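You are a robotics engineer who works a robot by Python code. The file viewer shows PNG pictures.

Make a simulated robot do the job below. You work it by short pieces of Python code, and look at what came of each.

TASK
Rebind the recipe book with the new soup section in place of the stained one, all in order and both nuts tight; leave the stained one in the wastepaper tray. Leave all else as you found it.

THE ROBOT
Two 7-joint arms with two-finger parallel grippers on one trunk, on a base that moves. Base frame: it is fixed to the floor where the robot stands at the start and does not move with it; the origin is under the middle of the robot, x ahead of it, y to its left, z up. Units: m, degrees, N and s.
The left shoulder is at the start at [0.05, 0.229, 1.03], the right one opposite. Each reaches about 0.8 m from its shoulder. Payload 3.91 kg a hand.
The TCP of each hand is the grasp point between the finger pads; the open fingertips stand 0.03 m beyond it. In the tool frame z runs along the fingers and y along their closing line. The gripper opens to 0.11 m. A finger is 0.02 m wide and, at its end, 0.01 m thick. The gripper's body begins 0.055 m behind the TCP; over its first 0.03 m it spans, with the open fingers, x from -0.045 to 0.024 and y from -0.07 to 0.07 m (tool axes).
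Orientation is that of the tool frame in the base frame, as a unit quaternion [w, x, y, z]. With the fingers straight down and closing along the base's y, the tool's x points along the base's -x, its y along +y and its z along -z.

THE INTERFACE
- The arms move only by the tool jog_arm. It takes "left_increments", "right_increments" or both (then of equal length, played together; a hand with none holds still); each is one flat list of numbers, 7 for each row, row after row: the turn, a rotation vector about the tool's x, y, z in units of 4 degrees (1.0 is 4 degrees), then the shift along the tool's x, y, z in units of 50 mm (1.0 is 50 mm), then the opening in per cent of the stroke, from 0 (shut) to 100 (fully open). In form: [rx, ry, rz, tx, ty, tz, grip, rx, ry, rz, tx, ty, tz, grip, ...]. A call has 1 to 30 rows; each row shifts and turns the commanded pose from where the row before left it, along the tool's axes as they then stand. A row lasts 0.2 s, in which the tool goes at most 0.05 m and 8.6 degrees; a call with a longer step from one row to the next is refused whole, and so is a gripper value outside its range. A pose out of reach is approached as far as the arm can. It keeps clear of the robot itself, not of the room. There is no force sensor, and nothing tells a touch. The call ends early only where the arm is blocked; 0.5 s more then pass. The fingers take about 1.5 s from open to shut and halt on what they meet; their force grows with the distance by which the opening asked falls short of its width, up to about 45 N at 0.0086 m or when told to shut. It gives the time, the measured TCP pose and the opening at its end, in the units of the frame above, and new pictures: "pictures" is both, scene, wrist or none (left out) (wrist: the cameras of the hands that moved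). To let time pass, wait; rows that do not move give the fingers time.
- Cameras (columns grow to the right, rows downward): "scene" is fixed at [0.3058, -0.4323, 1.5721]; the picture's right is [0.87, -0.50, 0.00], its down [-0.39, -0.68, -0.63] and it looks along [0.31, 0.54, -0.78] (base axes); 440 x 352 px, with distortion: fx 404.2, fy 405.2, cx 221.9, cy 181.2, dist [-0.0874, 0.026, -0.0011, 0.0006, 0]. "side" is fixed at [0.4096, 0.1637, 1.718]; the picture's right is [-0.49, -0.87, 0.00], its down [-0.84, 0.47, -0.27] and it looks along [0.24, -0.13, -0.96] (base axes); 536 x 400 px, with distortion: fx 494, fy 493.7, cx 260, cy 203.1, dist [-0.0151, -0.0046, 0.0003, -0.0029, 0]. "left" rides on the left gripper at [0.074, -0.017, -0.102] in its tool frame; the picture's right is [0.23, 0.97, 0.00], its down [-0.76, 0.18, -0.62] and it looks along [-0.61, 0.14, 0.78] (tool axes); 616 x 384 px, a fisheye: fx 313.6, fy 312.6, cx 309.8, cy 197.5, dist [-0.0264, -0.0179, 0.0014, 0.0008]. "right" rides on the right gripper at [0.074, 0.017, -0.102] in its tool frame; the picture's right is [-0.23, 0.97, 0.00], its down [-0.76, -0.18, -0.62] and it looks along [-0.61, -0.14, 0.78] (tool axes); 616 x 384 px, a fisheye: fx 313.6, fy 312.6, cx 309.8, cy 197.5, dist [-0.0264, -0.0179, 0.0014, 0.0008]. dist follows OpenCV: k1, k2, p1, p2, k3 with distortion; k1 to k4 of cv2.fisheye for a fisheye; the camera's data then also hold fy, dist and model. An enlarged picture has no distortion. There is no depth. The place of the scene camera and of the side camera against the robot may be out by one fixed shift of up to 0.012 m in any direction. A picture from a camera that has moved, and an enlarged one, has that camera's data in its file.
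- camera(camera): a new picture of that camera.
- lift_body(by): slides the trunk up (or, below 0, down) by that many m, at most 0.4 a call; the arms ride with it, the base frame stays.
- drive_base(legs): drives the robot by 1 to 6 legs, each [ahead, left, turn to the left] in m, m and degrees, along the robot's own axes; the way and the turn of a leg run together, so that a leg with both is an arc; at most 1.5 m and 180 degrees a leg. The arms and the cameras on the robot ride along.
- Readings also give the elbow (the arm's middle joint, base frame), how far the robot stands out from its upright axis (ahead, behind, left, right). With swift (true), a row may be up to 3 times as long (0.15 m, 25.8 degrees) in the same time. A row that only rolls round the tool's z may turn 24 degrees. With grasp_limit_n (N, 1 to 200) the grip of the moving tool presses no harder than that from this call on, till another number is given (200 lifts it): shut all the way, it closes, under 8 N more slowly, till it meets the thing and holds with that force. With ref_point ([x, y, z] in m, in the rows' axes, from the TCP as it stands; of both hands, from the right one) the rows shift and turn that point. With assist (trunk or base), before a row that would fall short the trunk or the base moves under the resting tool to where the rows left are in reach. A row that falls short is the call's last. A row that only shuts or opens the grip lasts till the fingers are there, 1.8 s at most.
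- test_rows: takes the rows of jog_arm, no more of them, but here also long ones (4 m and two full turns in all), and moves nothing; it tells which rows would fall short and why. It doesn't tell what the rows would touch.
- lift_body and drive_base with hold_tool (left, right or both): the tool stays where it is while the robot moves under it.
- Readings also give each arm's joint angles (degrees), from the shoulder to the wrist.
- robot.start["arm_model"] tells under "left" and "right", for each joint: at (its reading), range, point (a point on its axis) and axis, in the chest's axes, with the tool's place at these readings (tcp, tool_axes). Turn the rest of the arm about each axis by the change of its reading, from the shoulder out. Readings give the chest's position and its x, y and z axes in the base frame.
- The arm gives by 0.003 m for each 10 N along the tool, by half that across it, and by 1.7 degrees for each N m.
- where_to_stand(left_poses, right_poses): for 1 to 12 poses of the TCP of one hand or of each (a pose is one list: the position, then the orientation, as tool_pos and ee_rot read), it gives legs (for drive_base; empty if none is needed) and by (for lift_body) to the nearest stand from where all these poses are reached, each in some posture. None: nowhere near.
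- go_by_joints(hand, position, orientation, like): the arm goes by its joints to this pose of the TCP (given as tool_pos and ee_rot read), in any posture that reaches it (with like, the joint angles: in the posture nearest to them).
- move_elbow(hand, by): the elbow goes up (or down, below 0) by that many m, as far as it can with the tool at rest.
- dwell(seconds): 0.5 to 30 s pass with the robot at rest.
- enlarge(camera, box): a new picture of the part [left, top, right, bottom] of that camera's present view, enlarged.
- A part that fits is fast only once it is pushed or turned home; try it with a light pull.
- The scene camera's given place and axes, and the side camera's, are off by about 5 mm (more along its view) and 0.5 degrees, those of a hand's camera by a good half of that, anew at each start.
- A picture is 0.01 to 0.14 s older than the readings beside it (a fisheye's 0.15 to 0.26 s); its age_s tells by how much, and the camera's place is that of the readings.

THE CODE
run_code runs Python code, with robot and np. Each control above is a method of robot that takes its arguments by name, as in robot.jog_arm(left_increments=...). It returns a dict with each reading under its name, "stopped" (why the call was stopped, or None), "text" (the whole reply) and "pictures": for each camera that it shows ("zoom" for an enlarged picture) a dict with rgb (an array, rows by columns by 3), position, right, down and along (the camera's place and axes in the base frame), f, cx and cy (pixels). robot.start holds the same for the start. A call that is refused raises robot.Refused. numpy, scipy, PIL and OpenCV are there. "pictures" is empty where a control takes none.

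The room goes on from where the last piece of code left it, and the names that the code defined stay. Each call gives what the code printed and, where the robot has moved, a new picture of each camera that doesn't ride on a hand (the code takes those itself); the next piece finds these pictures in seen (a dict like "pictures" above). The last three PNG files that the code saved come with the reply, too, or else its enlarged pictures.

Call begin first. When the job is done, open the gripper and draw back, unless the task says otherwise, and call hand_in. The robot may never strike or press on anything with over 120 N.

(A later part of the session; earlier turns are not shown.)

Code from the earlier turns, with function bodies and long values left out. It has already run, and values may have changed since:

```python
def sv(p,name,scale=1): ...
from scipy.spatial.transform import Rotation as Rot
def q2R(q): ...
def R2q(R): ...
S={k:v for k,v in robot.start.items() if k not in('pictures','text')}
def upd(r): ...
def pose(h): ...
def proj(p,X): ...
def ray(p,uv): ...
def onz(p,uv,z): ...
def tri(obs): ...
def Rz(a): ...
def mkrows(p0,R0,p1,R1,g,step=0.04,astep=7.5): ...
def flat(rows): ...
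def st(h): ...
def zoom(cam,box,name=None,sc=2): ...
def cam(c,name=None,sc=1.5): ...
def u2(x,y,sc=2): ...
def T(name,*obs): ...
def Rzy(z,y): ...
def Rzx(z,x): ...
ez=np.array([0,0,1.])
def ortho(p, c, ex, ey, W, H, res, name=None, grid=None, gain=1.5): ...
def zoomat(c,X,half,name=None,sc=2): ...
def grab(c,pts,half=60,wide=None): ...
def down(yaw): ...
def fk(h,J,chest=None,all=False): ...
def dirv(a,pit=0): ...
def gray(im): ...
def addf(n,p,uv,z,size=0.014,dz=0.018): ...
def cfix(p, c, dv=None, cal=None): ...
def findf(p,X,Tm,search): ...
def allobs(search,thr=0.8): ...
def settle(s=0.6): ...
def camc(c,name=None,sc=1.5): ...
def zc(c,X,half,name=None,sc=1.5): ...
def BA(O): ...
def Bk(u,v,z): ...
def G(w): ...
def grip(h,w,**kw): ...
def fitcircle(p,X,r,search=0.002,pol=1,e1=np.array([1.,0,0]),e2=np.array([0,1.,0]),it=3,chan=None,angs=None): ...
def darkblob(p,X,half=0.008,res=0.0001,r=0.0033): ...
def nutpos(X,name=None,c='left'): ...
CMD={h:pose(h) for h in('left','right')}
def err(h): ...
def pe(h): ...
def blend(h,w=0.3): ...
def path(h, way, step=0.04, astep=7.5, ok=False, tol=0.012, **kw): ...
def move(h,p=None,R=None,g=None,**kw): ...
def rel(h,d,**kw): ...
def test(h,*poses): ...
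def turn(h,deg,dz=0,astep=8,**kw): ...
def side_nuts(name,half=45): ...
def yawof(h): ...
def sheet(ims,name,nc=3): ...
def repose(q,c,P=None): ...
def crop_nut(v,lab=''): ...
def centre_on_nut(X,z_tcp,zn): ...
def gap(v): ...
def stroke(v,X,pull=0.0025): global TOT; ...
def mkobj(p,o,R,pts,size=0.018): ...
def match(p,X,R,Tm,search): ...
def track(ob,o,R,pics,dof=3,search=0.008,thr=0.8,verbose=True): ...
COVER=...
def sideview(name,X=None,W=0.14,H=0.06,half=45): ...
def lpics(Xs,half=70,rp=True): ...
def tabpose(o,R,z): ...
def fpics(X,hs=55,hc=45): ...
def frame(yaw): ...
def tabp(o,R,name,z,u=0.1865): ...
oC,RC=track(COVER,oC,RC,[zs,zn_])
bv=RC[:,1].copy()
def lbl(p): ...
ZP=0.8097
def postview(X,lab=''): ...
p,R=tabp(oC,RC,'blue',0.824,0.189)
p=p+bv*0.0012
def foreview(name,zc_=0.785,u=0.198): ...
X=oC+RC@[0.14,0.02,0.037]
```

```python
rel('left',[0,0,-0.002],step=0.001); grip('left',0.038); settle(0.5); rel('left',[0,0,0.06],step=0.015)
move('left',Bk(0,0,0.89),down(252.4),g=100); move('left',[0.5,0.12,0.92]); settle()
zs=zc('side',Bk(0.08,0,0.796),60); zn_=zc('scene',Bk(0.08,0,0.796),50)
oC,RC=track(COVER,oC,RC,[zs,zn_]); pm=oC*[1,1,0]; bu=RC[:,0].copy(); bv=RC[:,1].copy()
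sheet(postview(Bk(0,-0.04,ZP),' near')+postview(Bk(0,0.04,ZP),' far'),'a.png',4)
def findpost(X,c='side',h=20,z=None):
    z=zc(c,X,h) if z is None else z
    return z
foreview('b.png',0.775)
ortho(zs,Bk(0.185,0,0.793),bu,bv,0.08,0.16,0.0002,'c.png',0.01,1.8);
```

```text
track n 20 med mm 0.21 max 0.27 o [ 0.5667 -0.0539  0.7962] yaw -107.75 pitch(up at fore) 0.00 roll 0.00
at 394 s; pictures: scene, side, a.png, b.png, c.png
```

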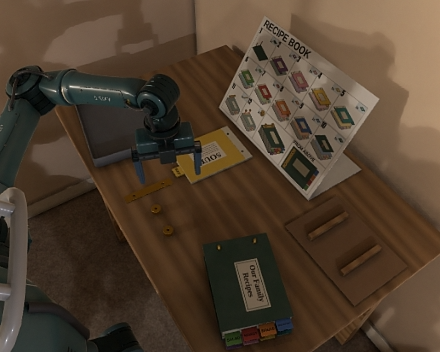

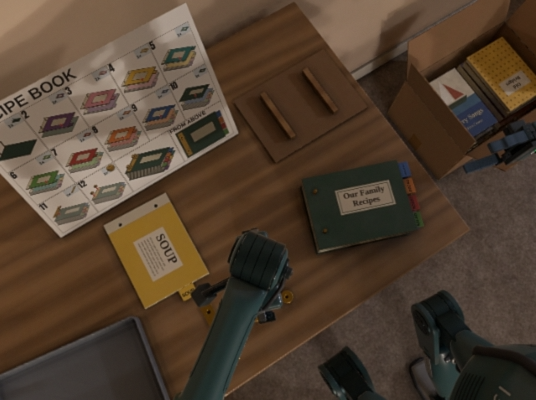

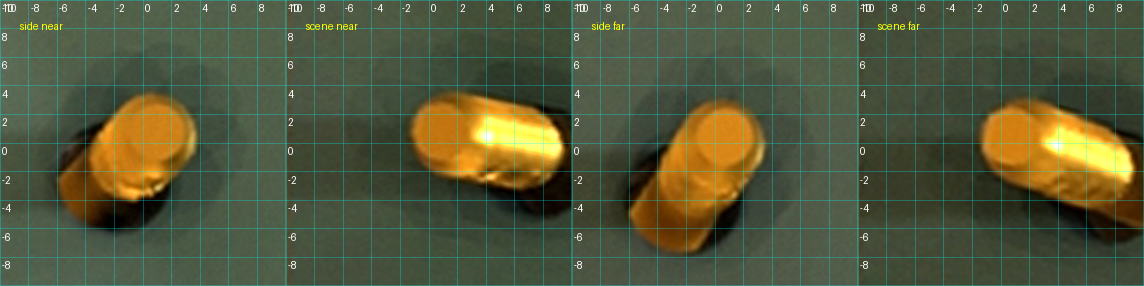

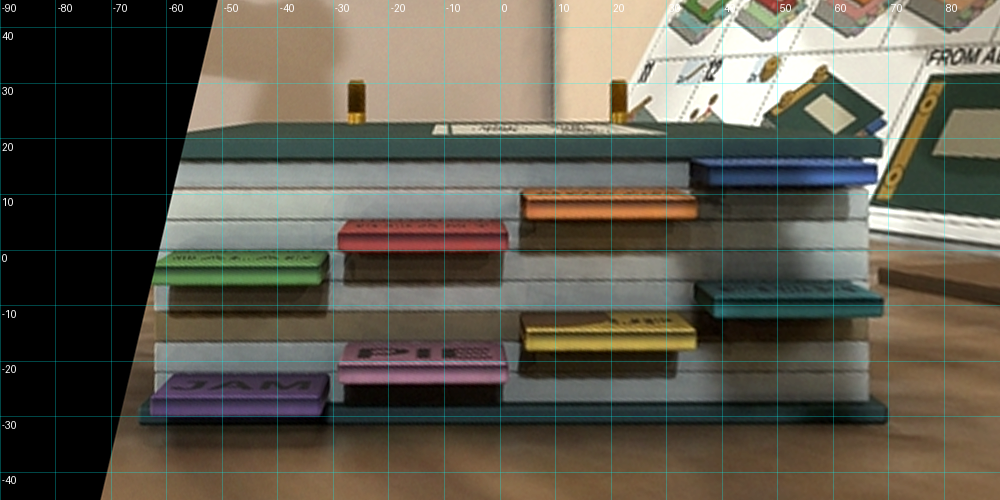

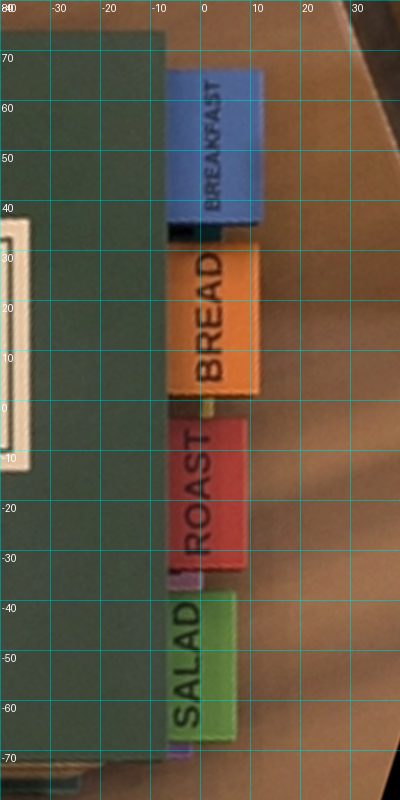

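```python
pm=pm+bu*0.00075+bv*0.00055; YU=np.degrees(np.arctan2(bu[1],bu[0]))%360; print(YU)
move('left',Bk(0,0,0.88),down(YU),g=G(0.1)); move('left',Bk(0,0,0.845),step=0.015); settle(); blend('left',0.5); pe('left')
z=repose(zc('left',Bk(0,0,ZP),150),'left'); ortho(z,Bk(0,0,ZP),bv,bu,0.13,0.04,0.00011,'a.png',0.005,1.8)
def Ry(a):
    return Rot.from_rotvec([0,np.radians(a),0]).as_matrix()
PSI=25
def wedge(u,v,n,theta,delta,w):
    """lower pad's tip centre at (u,v) and n above the teal's underside plane, in the stack frame tilted by theta about its lower spine edge"""
    RB=np.stack([bu,bv,ez],1)@Ry(-theta); piv=Bk(-0.015,0,0.763)
    tip=piv+RB@[u+0.015,v,n]
    c,s=np.cos(np.radians(PSI)),np.sin(np.radians(PSI)); d=np.radians(delta)
    zt=RB@np.array([-c*np.cos(d),-s*np.cos(d),-np.sin(d)]); R=Rzy(zt,RB[:,2])
    return tip-R@[0,-w/2,0.0305],R
def along(a,ve=0.043):
    return 0.175+a*np.cos(np.radians(PSI)),ve+a*np.sin(np.radians(PSI))
W=0.048
P0=wedge(*along(0.06),-0.0065,0,14,W); P1=wedge(*along(0.0082),-0.0065,0,14,W); P4=wedge(*along(-0.046),0,6.2,0,W); P5=wedge(*along(-0.046),0,6.2,0,0.032)
for P in(P0,P1,P4,P5): print(P[0],P[1][:,2],'low corner',(P[0]+P[1]@[0.024,-0.055,-0.055]),(P[0]+P[1]@[-0.024,-0.055,-0.055]))
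pe('right')
test('right',(P0[0]+[0,-0.08,0.02],P0[1]),P0,P1,P4,P5,(P5[0]+[0,0,0.08],P5[1]),(P5[0]+[-0.05,-0.3,0.1],Rz(-20)@P5[1]))
```

```text
252.24700350313333
left cmd [ 0.5672 -0.0549  0.8442] err mm [ 0.1 -0.1 -0.7] deg [0.   0.   0.05] w 0.0997 J [99.5, 22.5, -94.8, 84.9, -81.1, 89.7, 134.2]
[ 0.5652 -0.3177  0.7872] [-0.1224  0.9625 -0.2419] low corner [ 0.5498 -0.3868  0.7471] [ 0.5974 -0.3808  0.7471]
[ 0.5586 -0.2663  0.7872] [-0.1224  0.9625 -0.2419] low corner [ 0.5432 -0.3354  0.7471] [ 0.5909 -0.3294  0.7471]
[ 0.5537 -0.2157  0.8059] [-0.1278  0.987  -0.0979] low corner [ 0.5352 -0.2786  0.7577] [ 0.5828 -0.2727  0.7555]
[ 0.5535 -0.2165  0.7979] [-0.1278  0.987  -0.0979] low corner [ 0.5349 -0.2795  0.7497] [ 0.5825 -0.2735  0.7475]
right cmd [ 0.4995 -0.4218  0.7837] err mm [-1.5 -1.1  1.3] deg [-0.   -0.    0.16] w 0.1102 J [8.1, 52.1, -7.4, 85.8, 142.5, -78.8, -0.4]
every row is in reach
at 397 s; pictures: scene, side, a.png
```

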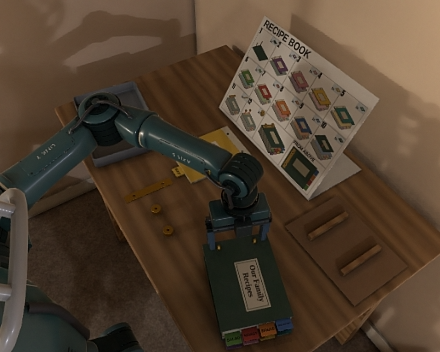

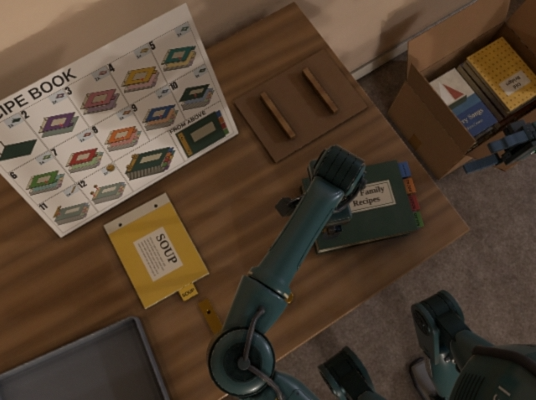

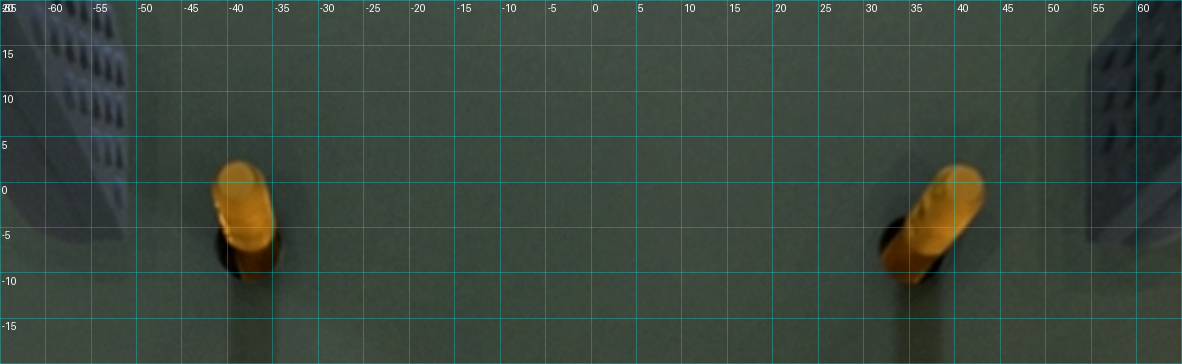

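```python
move('left',Bk(0,0.00085,0.8335),step=0.005); grip('left',0.0,grasp_limit_n=20); settle(); pe('left')
blend('right',0.5)
grip('right',W,grasp_limit_n=200)
move('right',P0[0]+[0,-0.07,0.02],P0[1],step=0.02,astep=4); move('right',P0[0]+[0,-0.02,0.0],P0[1],step=0.015); settle(); blend('right',0.4); move('right',*P0,step=0.007); settle(); blend('right',0.3); pe('right')
cam('right','a.png')
z=repose(zc('right',Bk(0.2,0.05,0.765),90,'b.png'),'right')
ortho(z,Bk(0.1985,0.04,0.77),bv,ez,0.1,0.06,0.0001,'c.png',0.005,1.8);
```

```text
left cmd [ 0.5678 -0.055   0.8335] err mm [ 0.3 -0.2 -0.9] deg [0.   0.   0.05] w 0.0849 J [98.5, 22.4, -95.4, 84.9, -81.9, 88.7, 134.3]
right cmd [ 0.5648 -0.3175  0.7878] err mm [-0.8  0.3  1.6] deg [-0.06  0.03 -0.16] w 0.0476 J [39.5, 38.1, -28.6, 73.4, 122.4, -88.5, 9.0]
at 406 s; pictures: scene, side, a.png, b.png, c.png
```

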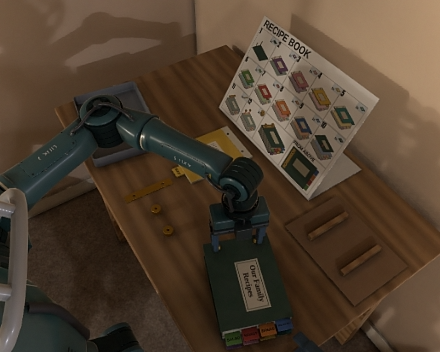

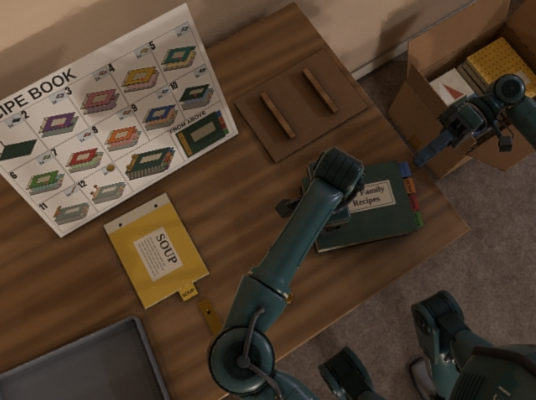

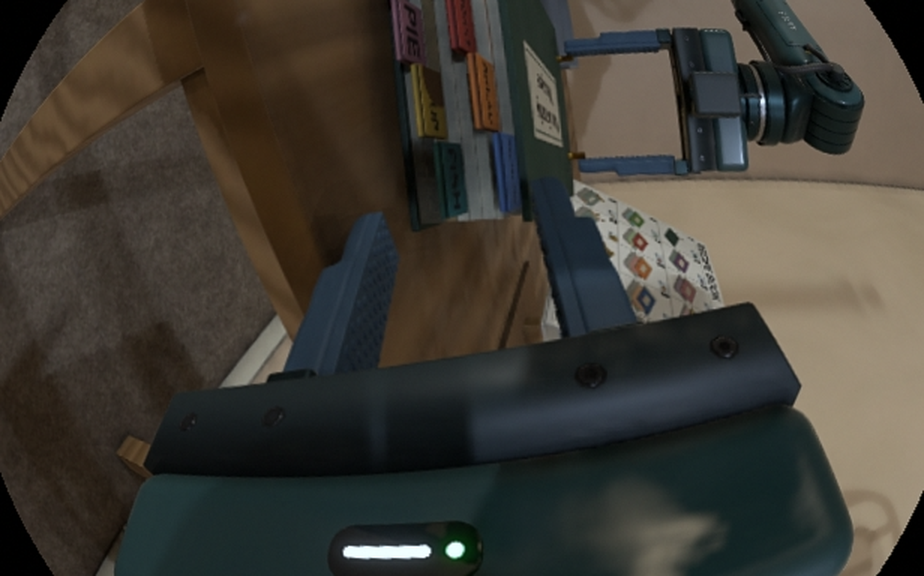

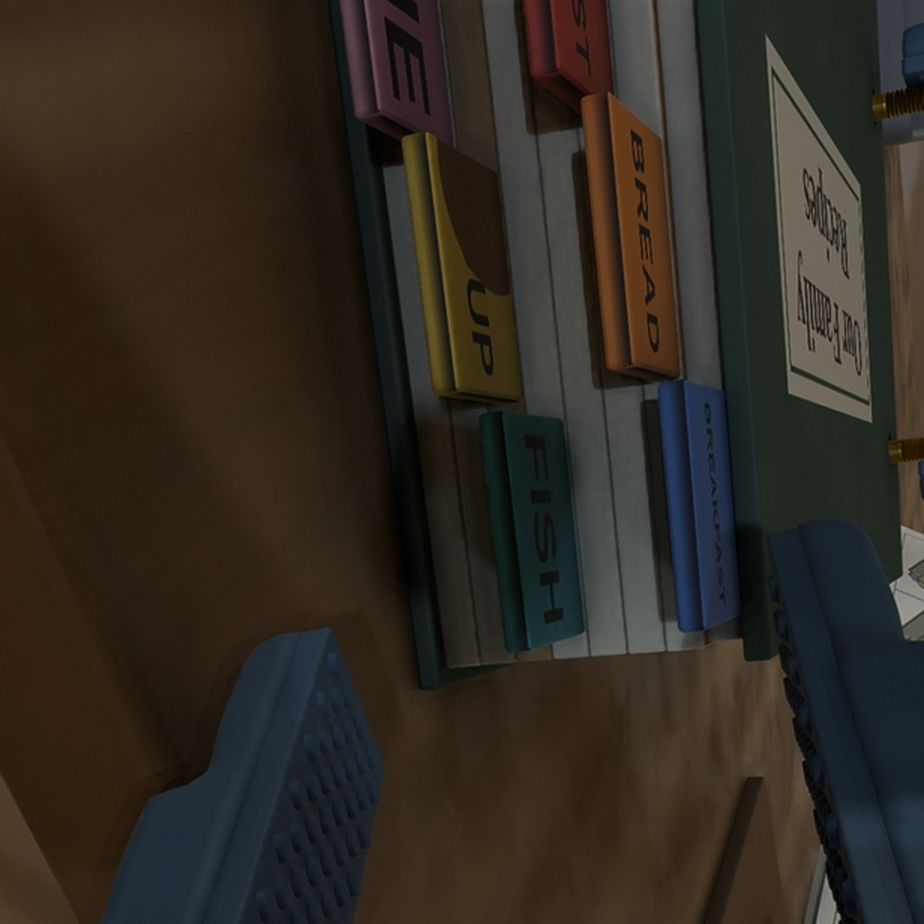

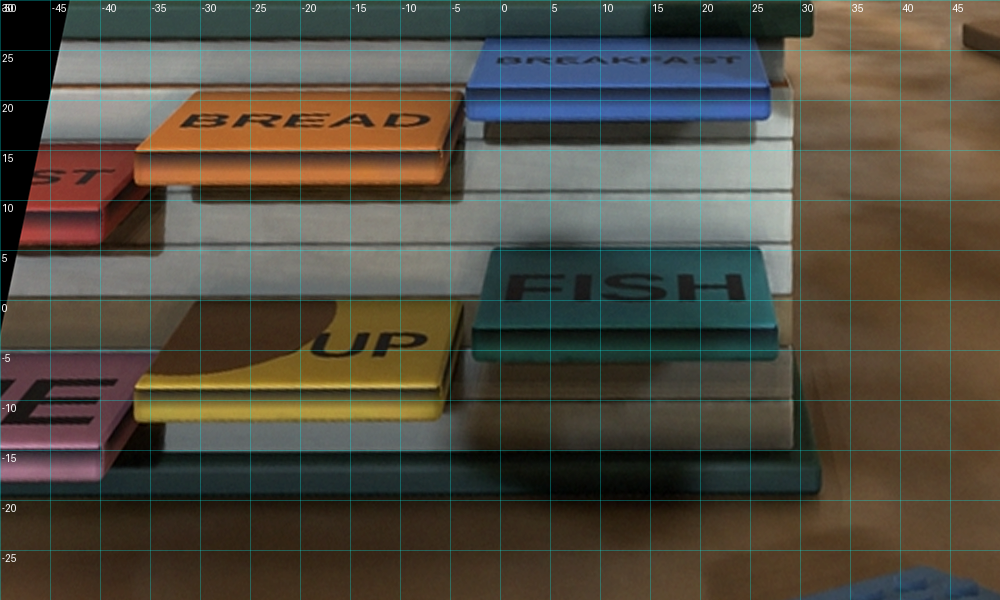

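```python
CMD['right']=(CMD['right'][0]-bv*0.0015+ez*0.0017,CMD['right'][1])
move('right',*wedge(*along(0.03),-0.0065,0,14,W),step=0.006); move('right',*P1,step=0.004); settle(); pe('right')
def rview(name,X=None,half=110,W_=0.11,H_=0.075):
    # upright pinhole view from the right camera towards X
    X=Bk(0.175,0.035,0.775) if X is None else X
    z=repose(zc('right',X,half),'right'); d=X-z['position']; d[2]=0; d/=np.linalg.norm(d)
    ortho(z,X,np.cross(d,ez),ez,W_,H_,W_/1000,name,None,2.0); return z
rview('a.png'); zc('side',Bk(0.2,0.04,0.78),36,'b.png',1.5);
```

```text
right cmd [ 0.5586 -0.2663  0.7872] err mm [ 2.5  1.4 -2.9] deg [-0.08  0.04 -0.23] w 0.0476 J [39.1, 35.1, -31.6, 78.8, 120.2, -81.8, 12.5]
at 409 s; pictures: scene, side, a.png, b.png
```

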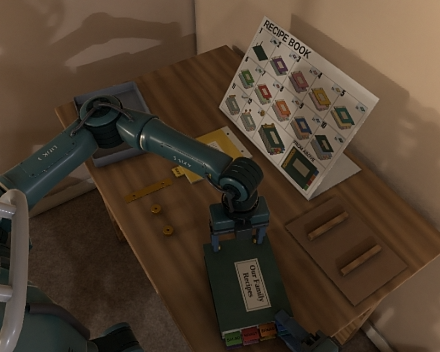

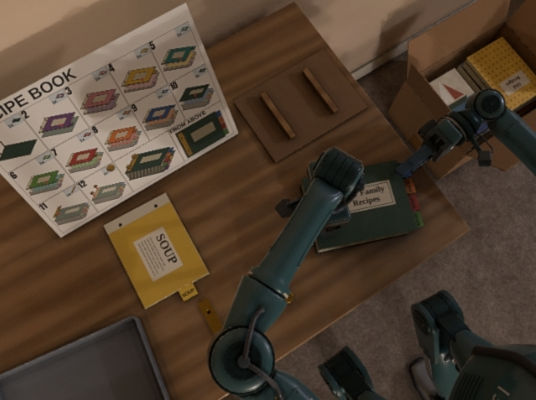

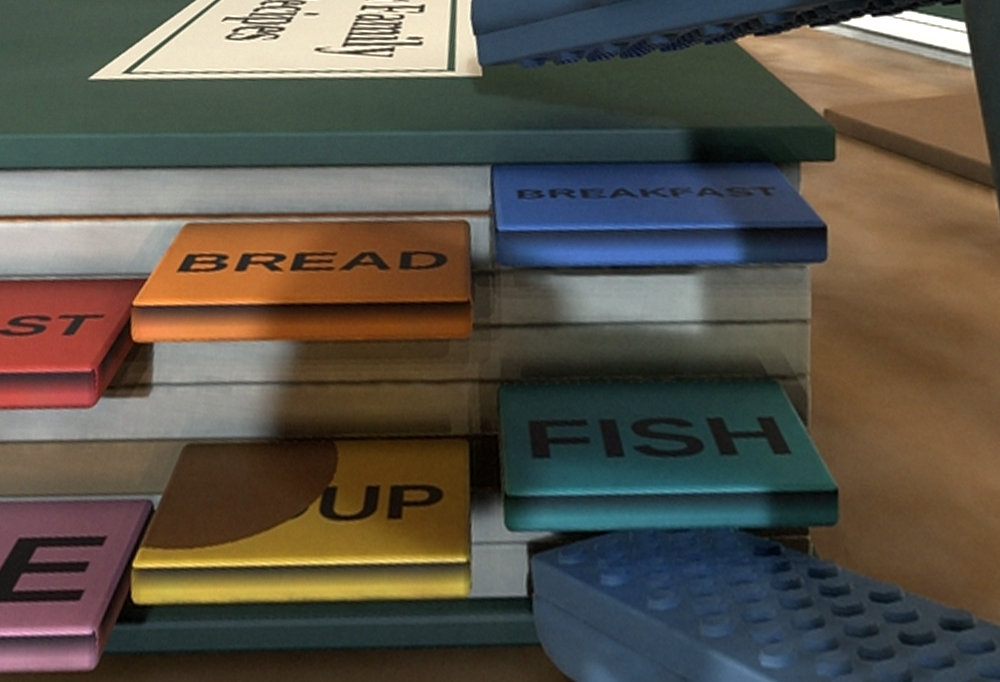

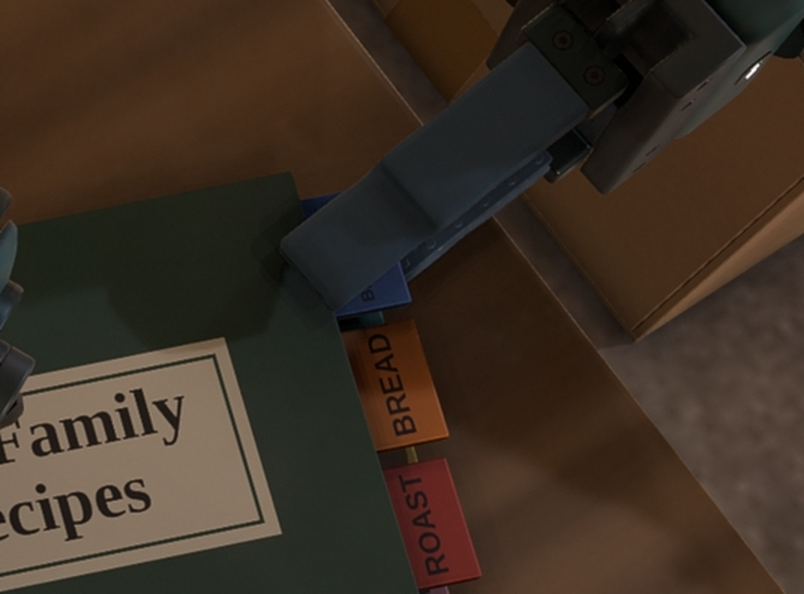

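```python
def endview(name,u=0.1985):
    z=repose(zc('right',Bk(0.195,0.035,0.77),110),'right'); ortho(z,Bk(u,0.04,0.77),bv,ez,0.1,0.06,0.0001,name,0.005,1.8)
endview('a.png')
rel('right',[0,0,0.012],step=0.002); settle(); pe('right'); rview('b.png');
```

```text
right cmd [ 0.5586 -0.2663  0.7992] err mm [ 2.6  1.  -2.9] deg [-0.09  0.13 -0.16] w 0.048 J [39.9, 35.4, -31.3, 79.6, 120.4, -82.0, 14.2]
at 412 s; pictures: scene, side, a.png, b.png
```

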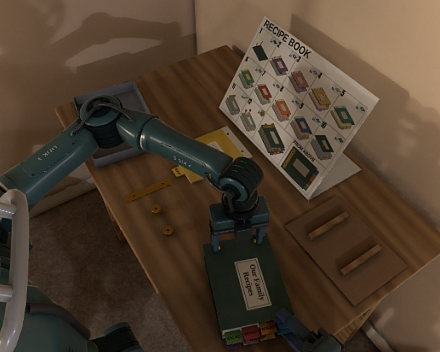

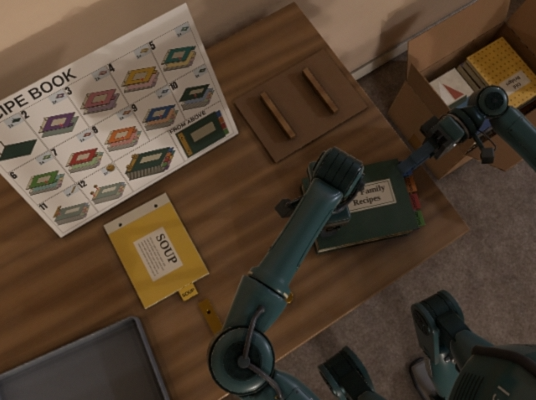

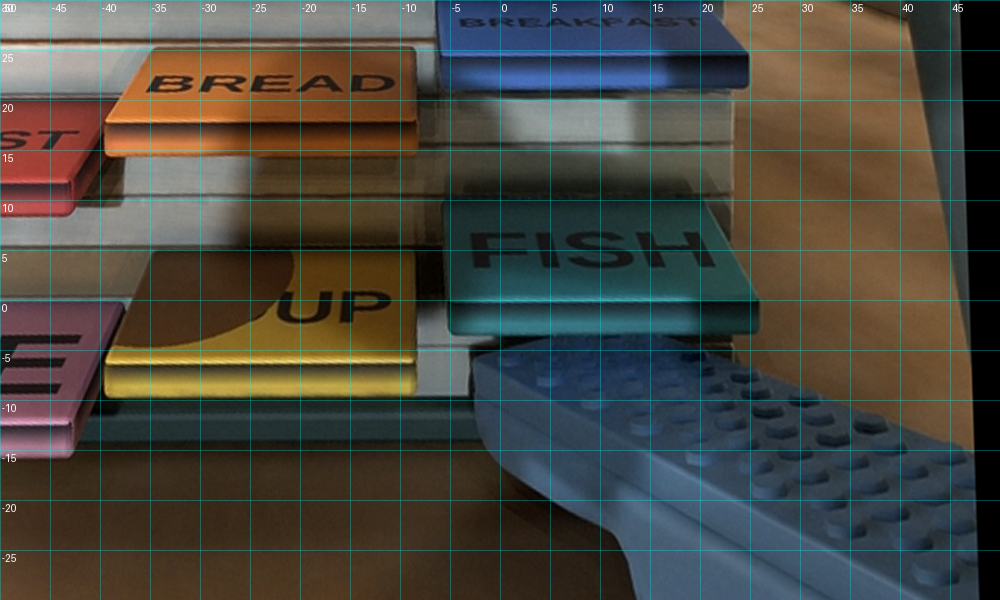

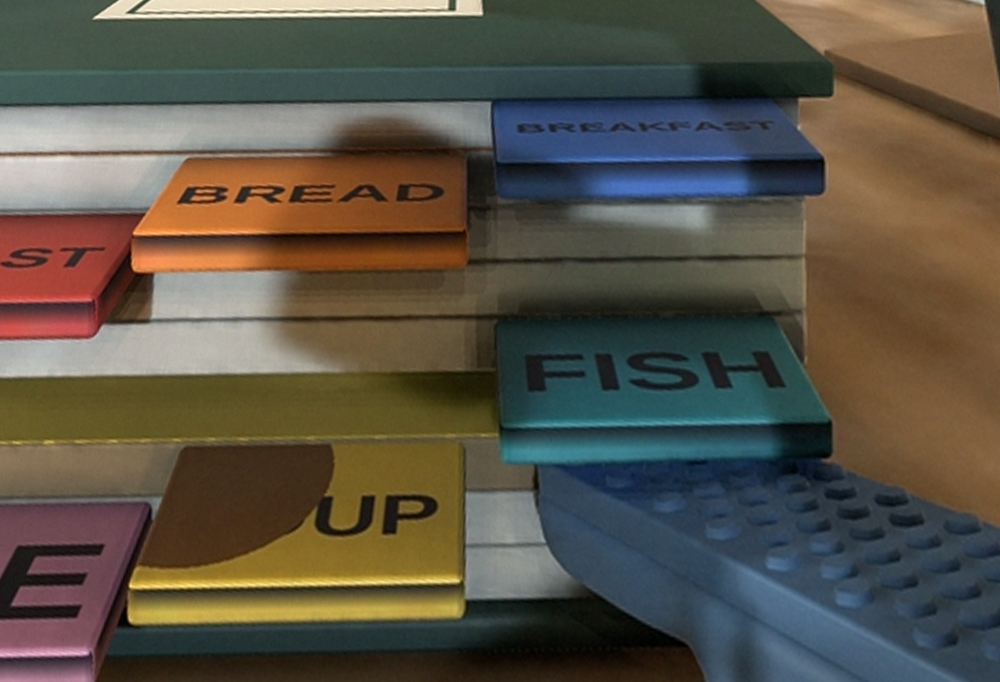

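```python
CMD['right']=(CMD['right'][0]-ez*0.0012,CMD['right'][1])
def tipof(h='right'):
    p,R=CMD[h]; t=p+R@[0,-S[h+'_width']/2,0.0305]; return np.array([(t-pm)@bu,(t-pm)@bv,t[2]])
rel('right',[0,0,0.0105],step=0.002); settle(); print(tipof()); rview('a.png',Bk(0.175,0.035,0.785))
d=CMD['right'][1][:,2]*[1,1,0]; d/=np.linalg.norm(d)
rel('right',d*0.015-ez*0.001,step=0.002); settle(); print(tipof()); pe('right'); pe('left'); rview('b.png',Bk(0.175,0.035,0.785));
```

```text
[0.1824 0.0465 0.7778]
[0.1688 0.0401 0.7768]
right cmd [ 0.5567 -0.2514  0.8075] err mm [ 1.8  0.5 -1.2] deg [-0.09  0.13 -0.16] w 0.048 J [40.3, 34.8, -31.5, 82.0, 119.7, -80.3, 16.7]
left cmd [ 0.5678 -0.055   0.8335] err mm [ 0.4 -0.1 -0.9] deg [0.   0.   0.05] w 0.0849 J [98.7, 22.4, -95.3, 84.9, -81.7, 88.9, 134.2]
at 416 s; pictures: scene, side, a.png, b.png
```

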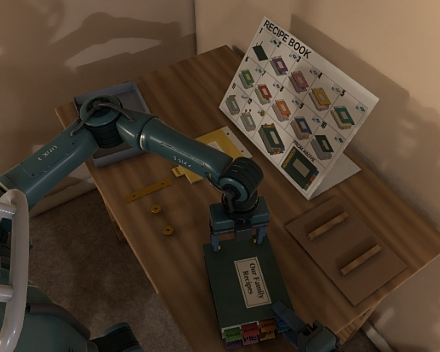

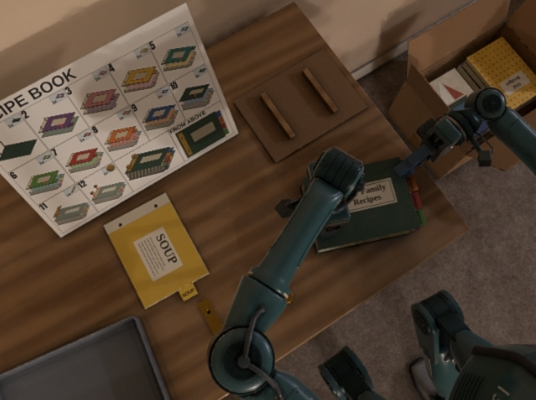

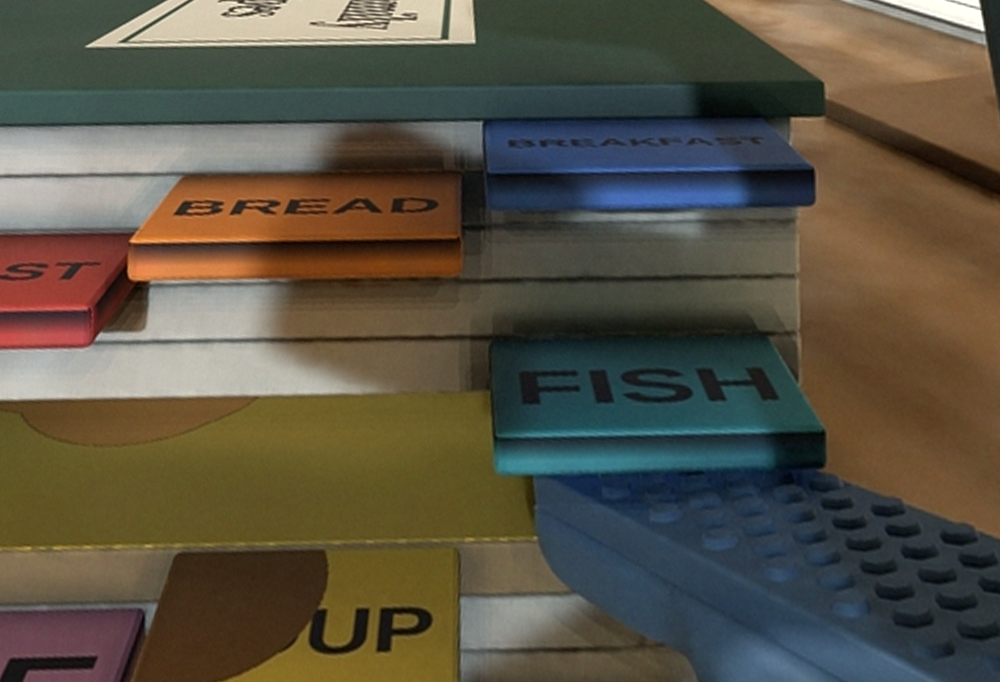

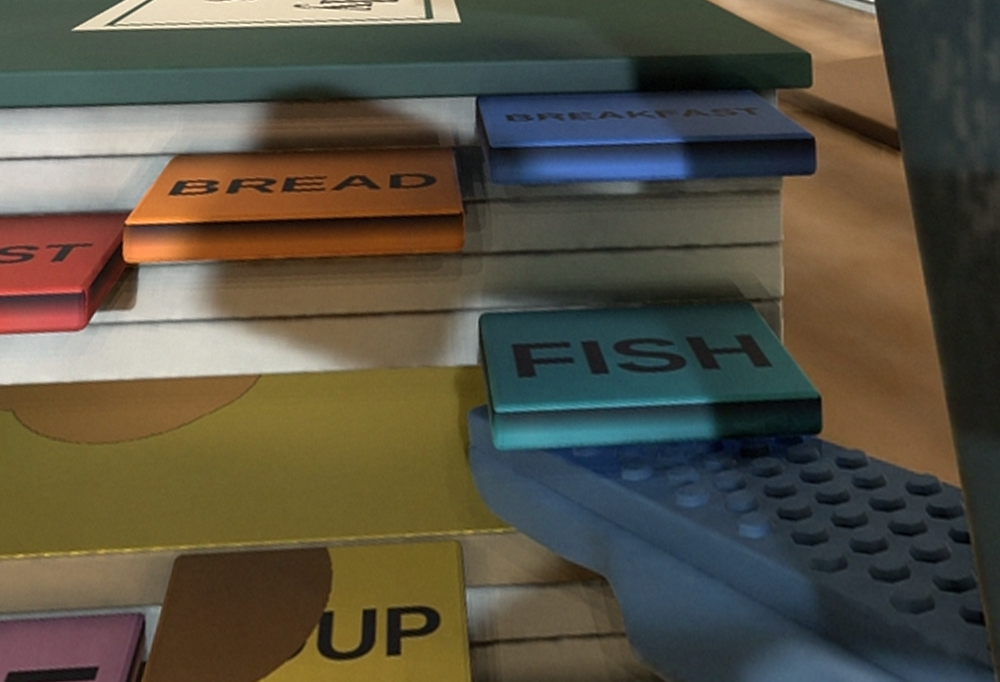

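```python
move('right',*wedge(*along(-0.009),0,5.4,0,W),step=0.0015,astep=1.0); settle(); print(tipof()); rview('a.png',Bk(0.175,0.035,0.785))
move('right',*wedge(*along(-0.025),0,5.7,0,W),step=0.002); settle(); print(tipof()); pe('right'); rview('b.png',Bk(0.175,0.025,0.785),120,0.13,0.08);
```

```text
[0.166  0.0392 0.78  ]
[0.1515 0.0324 0.7795]
right cmd [ 0.5563 -0.2368  0.8062] err mm [ 2.4  1.1 -2.6] deg [ 0.12 -0.05 -0.18] w 0.0482 J [37.1, 30.8, -29.3, 79.2, 124.1, -79.6, 14.5]
at 422 s; pictures: scene, side, a.png, b.png
```

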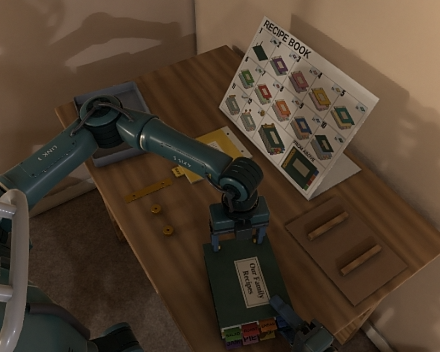

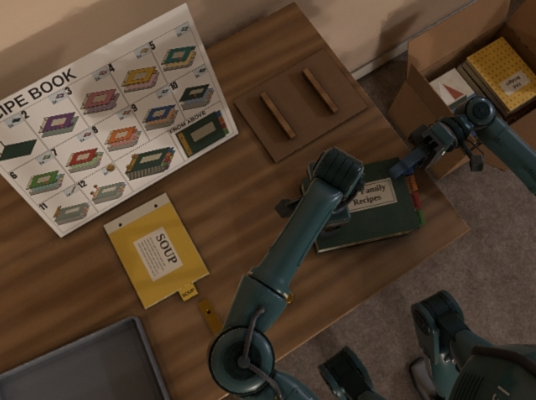

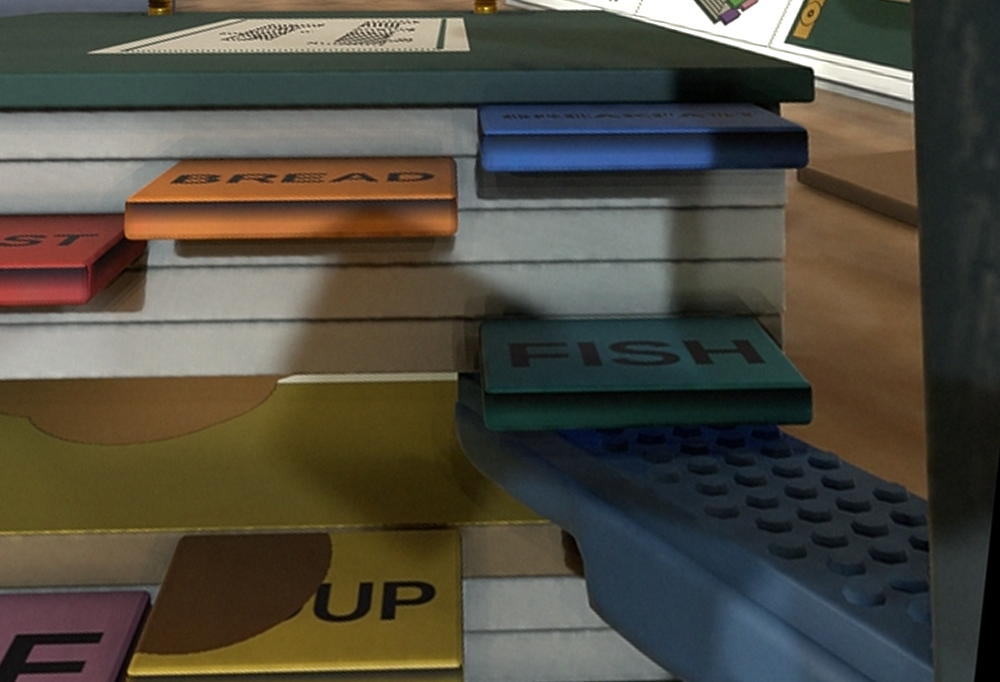

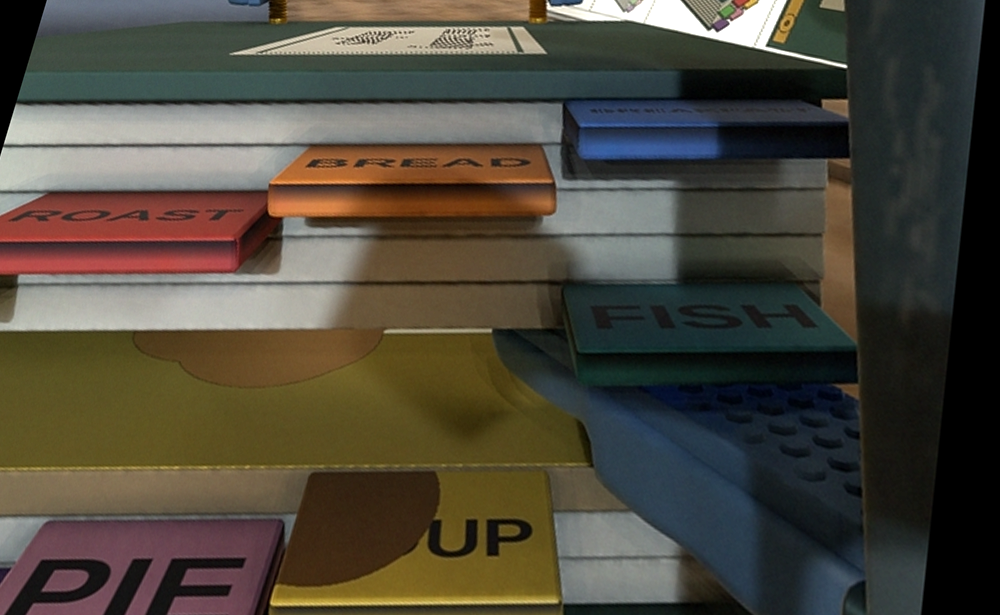

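```python
CMD['right']=(CMD['right'][0]-ez*0.001,CMD['right'][1])
move('right',*wedge(*along(-0.025),0,5.9,0,W),step=0.002)
move('right',*wedge(*along(-0.046),0,6.0,0,W),step=0.002); settle(); print(tipof()); pe('right'); pe('left'); rview('a.png',Bk(0.175,0.015,0.785),130,0.15,0.09)
zc('scene',Bk(0.17,0.03,0.8),45,'b.png',2)
RT=np.stack([bu,bv,ez],1)@Ry(-6); oT=Bk(-0.015,0,0.763)+RT@[0.016,0,0.0333]
r1=track(COVER,oT,RT,[zc('side',Bk(0.08,0,0.805),55),zc('scene',Bk(0.08,0,0.805),45)],6)
```

```text
[0.1325 0.0236 0.7784]
right cmd [ 0.5537 -0.2159  0.8053] err mm [ 1.2  1.7 -1.4] deg [ 0.08 -0.08 -0.1 ] w 0.0482 J [37.5, 29.8, -31.8, 80.7, 123.5, -76.3, 15.3]
left cmd [ 0.5678 -0.055   0.8335] err mm [ 0.5  0.2 -0.9] deg [ 0.16 -0.02  0.05] w 0.0849 J [98.7, 22.4, -95.3, 84.9, -81.8, 88.9, 134.3]
track n 12 med mm 0.06 max 0.10 o [ 0.5669 -0.0532  0.7985] yaw -107.76 pitch(up at fore) 5.87 roll -0.09
at 425 s; pictures: scene, side, a.png, b.png
```

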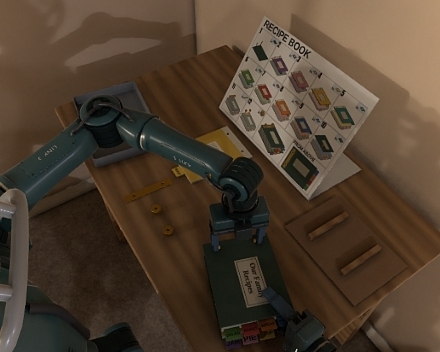

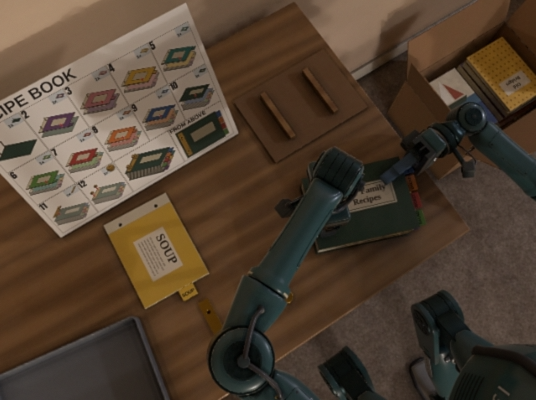

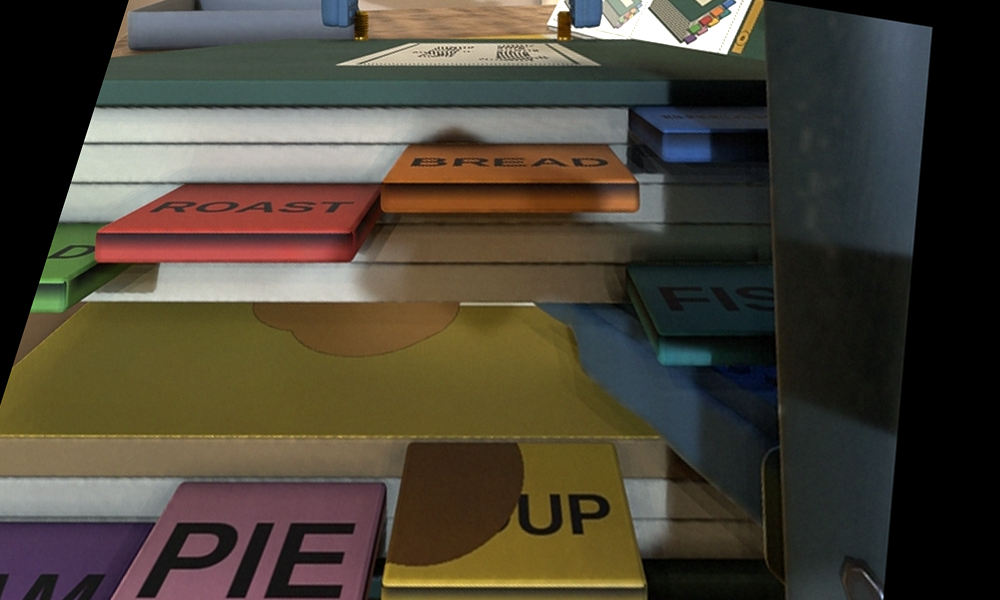

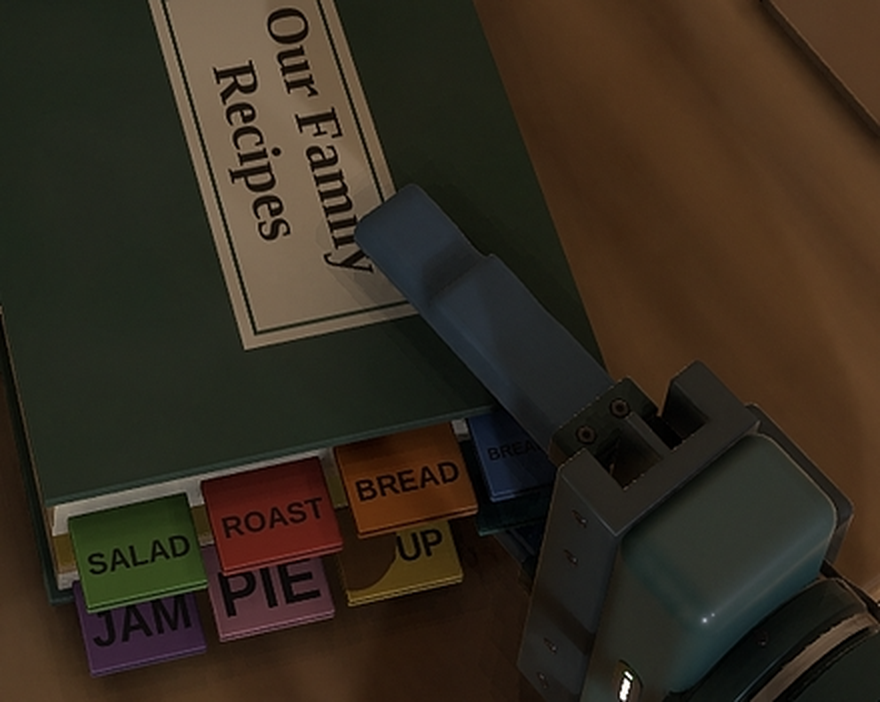

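```python
for w in (0.044,0.040,0.036):
    move('right',*wedge(*along(-0.046),0,6.0,0,w),g=G(w)); settle(0.5); pe('right')
move('right',*wedge(*along(-0.046),0,6.0,0,0.0333),g=0); grip('right',0); settle(); pe('right'); pe('left')
rview('a.png',Bk(0.175,0.015,0.785),130,0.15,0.09)
r1=track(COVER,*r1,[zc('side',Bk(0.08,0,0.805),55),zc('scene',Bk(0.08,0,0.805),45)],6)
```

```text
right cmd [ 0.5536 -0.2161  0.8033] err mm [ 2.2  1.  -1.2] deg [ 0.08 -0.08 -0.1 ] w 0.0443 J [37.4, 29.8, -31.8, 80.5, 123.5, -76.4, 15.1]
right cmd [ 0.5536 -0.2163  0.8013] err mm [ 2.4  2.2 -1.3] deg [ 0.07 -0.   -0.19] w 0.041 J [37.1, 29.9, -31.7, 80.7, 123.5, -76.4, 15.0]
right cmd [ 0.5535 -0.2165  0.7993] err mm [ 1.3  0.8 -1.1] deg [-0.09 -0.01 -0.18] w 0.0363 J [37.0, 29.8, -31.8, 80.5, 123.4, -76.5, 14.8]
right cmd [ 0.5535 -0.2166  0.798 ] err mm [ 2.4  1.2 -1.7] deg [0.07 0.09 0.05] w 0.0327 J [37.1, 29.6, -31.8, 79.9, 123.5, -76.8, 14.4]
left cmd [ 0.5678 -0.055   0.8335] err mm [ 0.5  0.1 -0.9] deg [ 0.16 -0.02  0.05] w 0.0849 J [98.7, 22.4, -95.3, 84.9, -81.8, 88.9, 134.2]
track n 12 med mm 0.06 max 0.11 o [ 0.567  -0.0534  0.7989] yaw -107.82 pitch(up at fore) 5.65 roll -0.40
at 431 s; pictures: scene, side, a.png
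```

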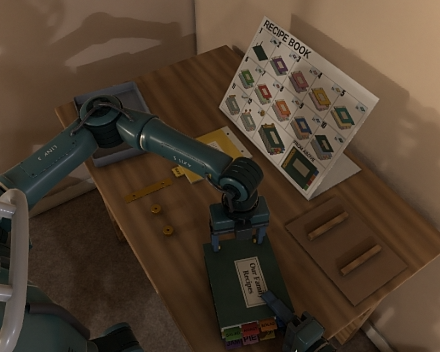

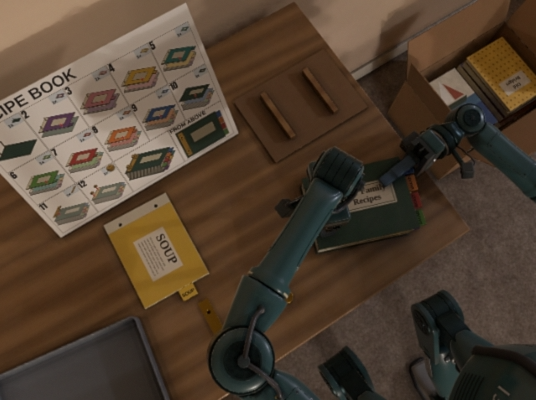

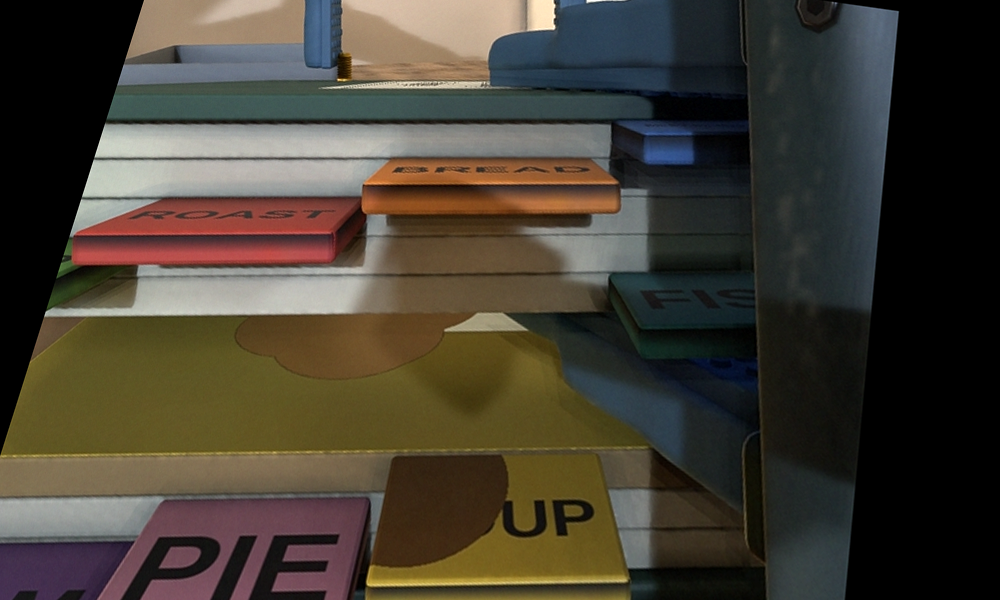

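```python
grip('left',0.1,grasp_limit_n=200); settle(0.5); rel('left',[0,0,0.06],step=0.015)
RLV=Rzx(dirv(-75,25),ez)
PLV=Bk(-0.15,0.0,0.83)
test('left',(PLV+[0,0.03,0.08],down(180)),(PLV+[0,0,0.05],Rzy(dirv(-70,35),-ez)))
test('left',(PLV+[0,0.03,0.08],down(180)),(PLV+[0,0,0.05],Rzy(dirv(-70,35),ez)))
move('left',[0.5,0.16,0.92],down(200)); settle()
def covertrack(g,verbose=True):
    X=g[0]+g[1]@[0.075,0,0]
    return track(COVER,*g,[zc('side',X,55),zc('scene',X,45)],6,verbose=verbose)
r1=covertrack(r1)
def rotabout(h,C,axis,deg,lift=(0,0,0)):
    p,R=CMD[h]; D=Rot.from_rotvec(np.array(axis)*np.radians(deg)).as_matrix(); return C+D@(p-C)+np.array(lift),D@R,D
CLAMP=(CMD['right'][0].copy(),CMD['right'][1].copy(),r1,pm.copy(),bu.copy())
C=Bk(0,0,0.781); p,R,D=rotabout('right',C,bv,2.6,ez*0.012)
move('right',p,R,step=0.001,astep=0.25); settle(); pe('right')
g=(C+D@(r1[0]-C)+ez*0.012,D@r1[1]); print(g[0]); r2=covertrack(g)
sheet(postview(Bk(0,-0.04,ZP),' near')+postview(Bk(0,0.04,ZP),' far'),'a.png',4)
rview('b.png',Bk(0.175,0.015,0.785),130,0.15,0.09);
```

```text
every row is in reach
every row is in reach
track n 16 med mm 0.07 max 0.11 o [ 0.5672 -0.0532  0.799 ] yaw -107.94 pitch(up at fore) 5.67 roll -0.33
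right cmd [ 0.5533 -0.2172  0.8028] err mm [ 2.3  1.4 -1.4] deg [-1.37 -0.19 -0.09] w 0.0327 J [36.7, 29.4, -31.1, 80.2, 123.9, -76.8, 13.5]
[ 0.567 -0.054  0.811]
track n 16 med mm 0.08 max 0.10 o [ 0.5673 -0.054   0.8052] yaw -108.01 pitch(up at fore) 4.51 roll 0.40
at 443 s; pictures: scene, side, t.png, a.png, b.png
```

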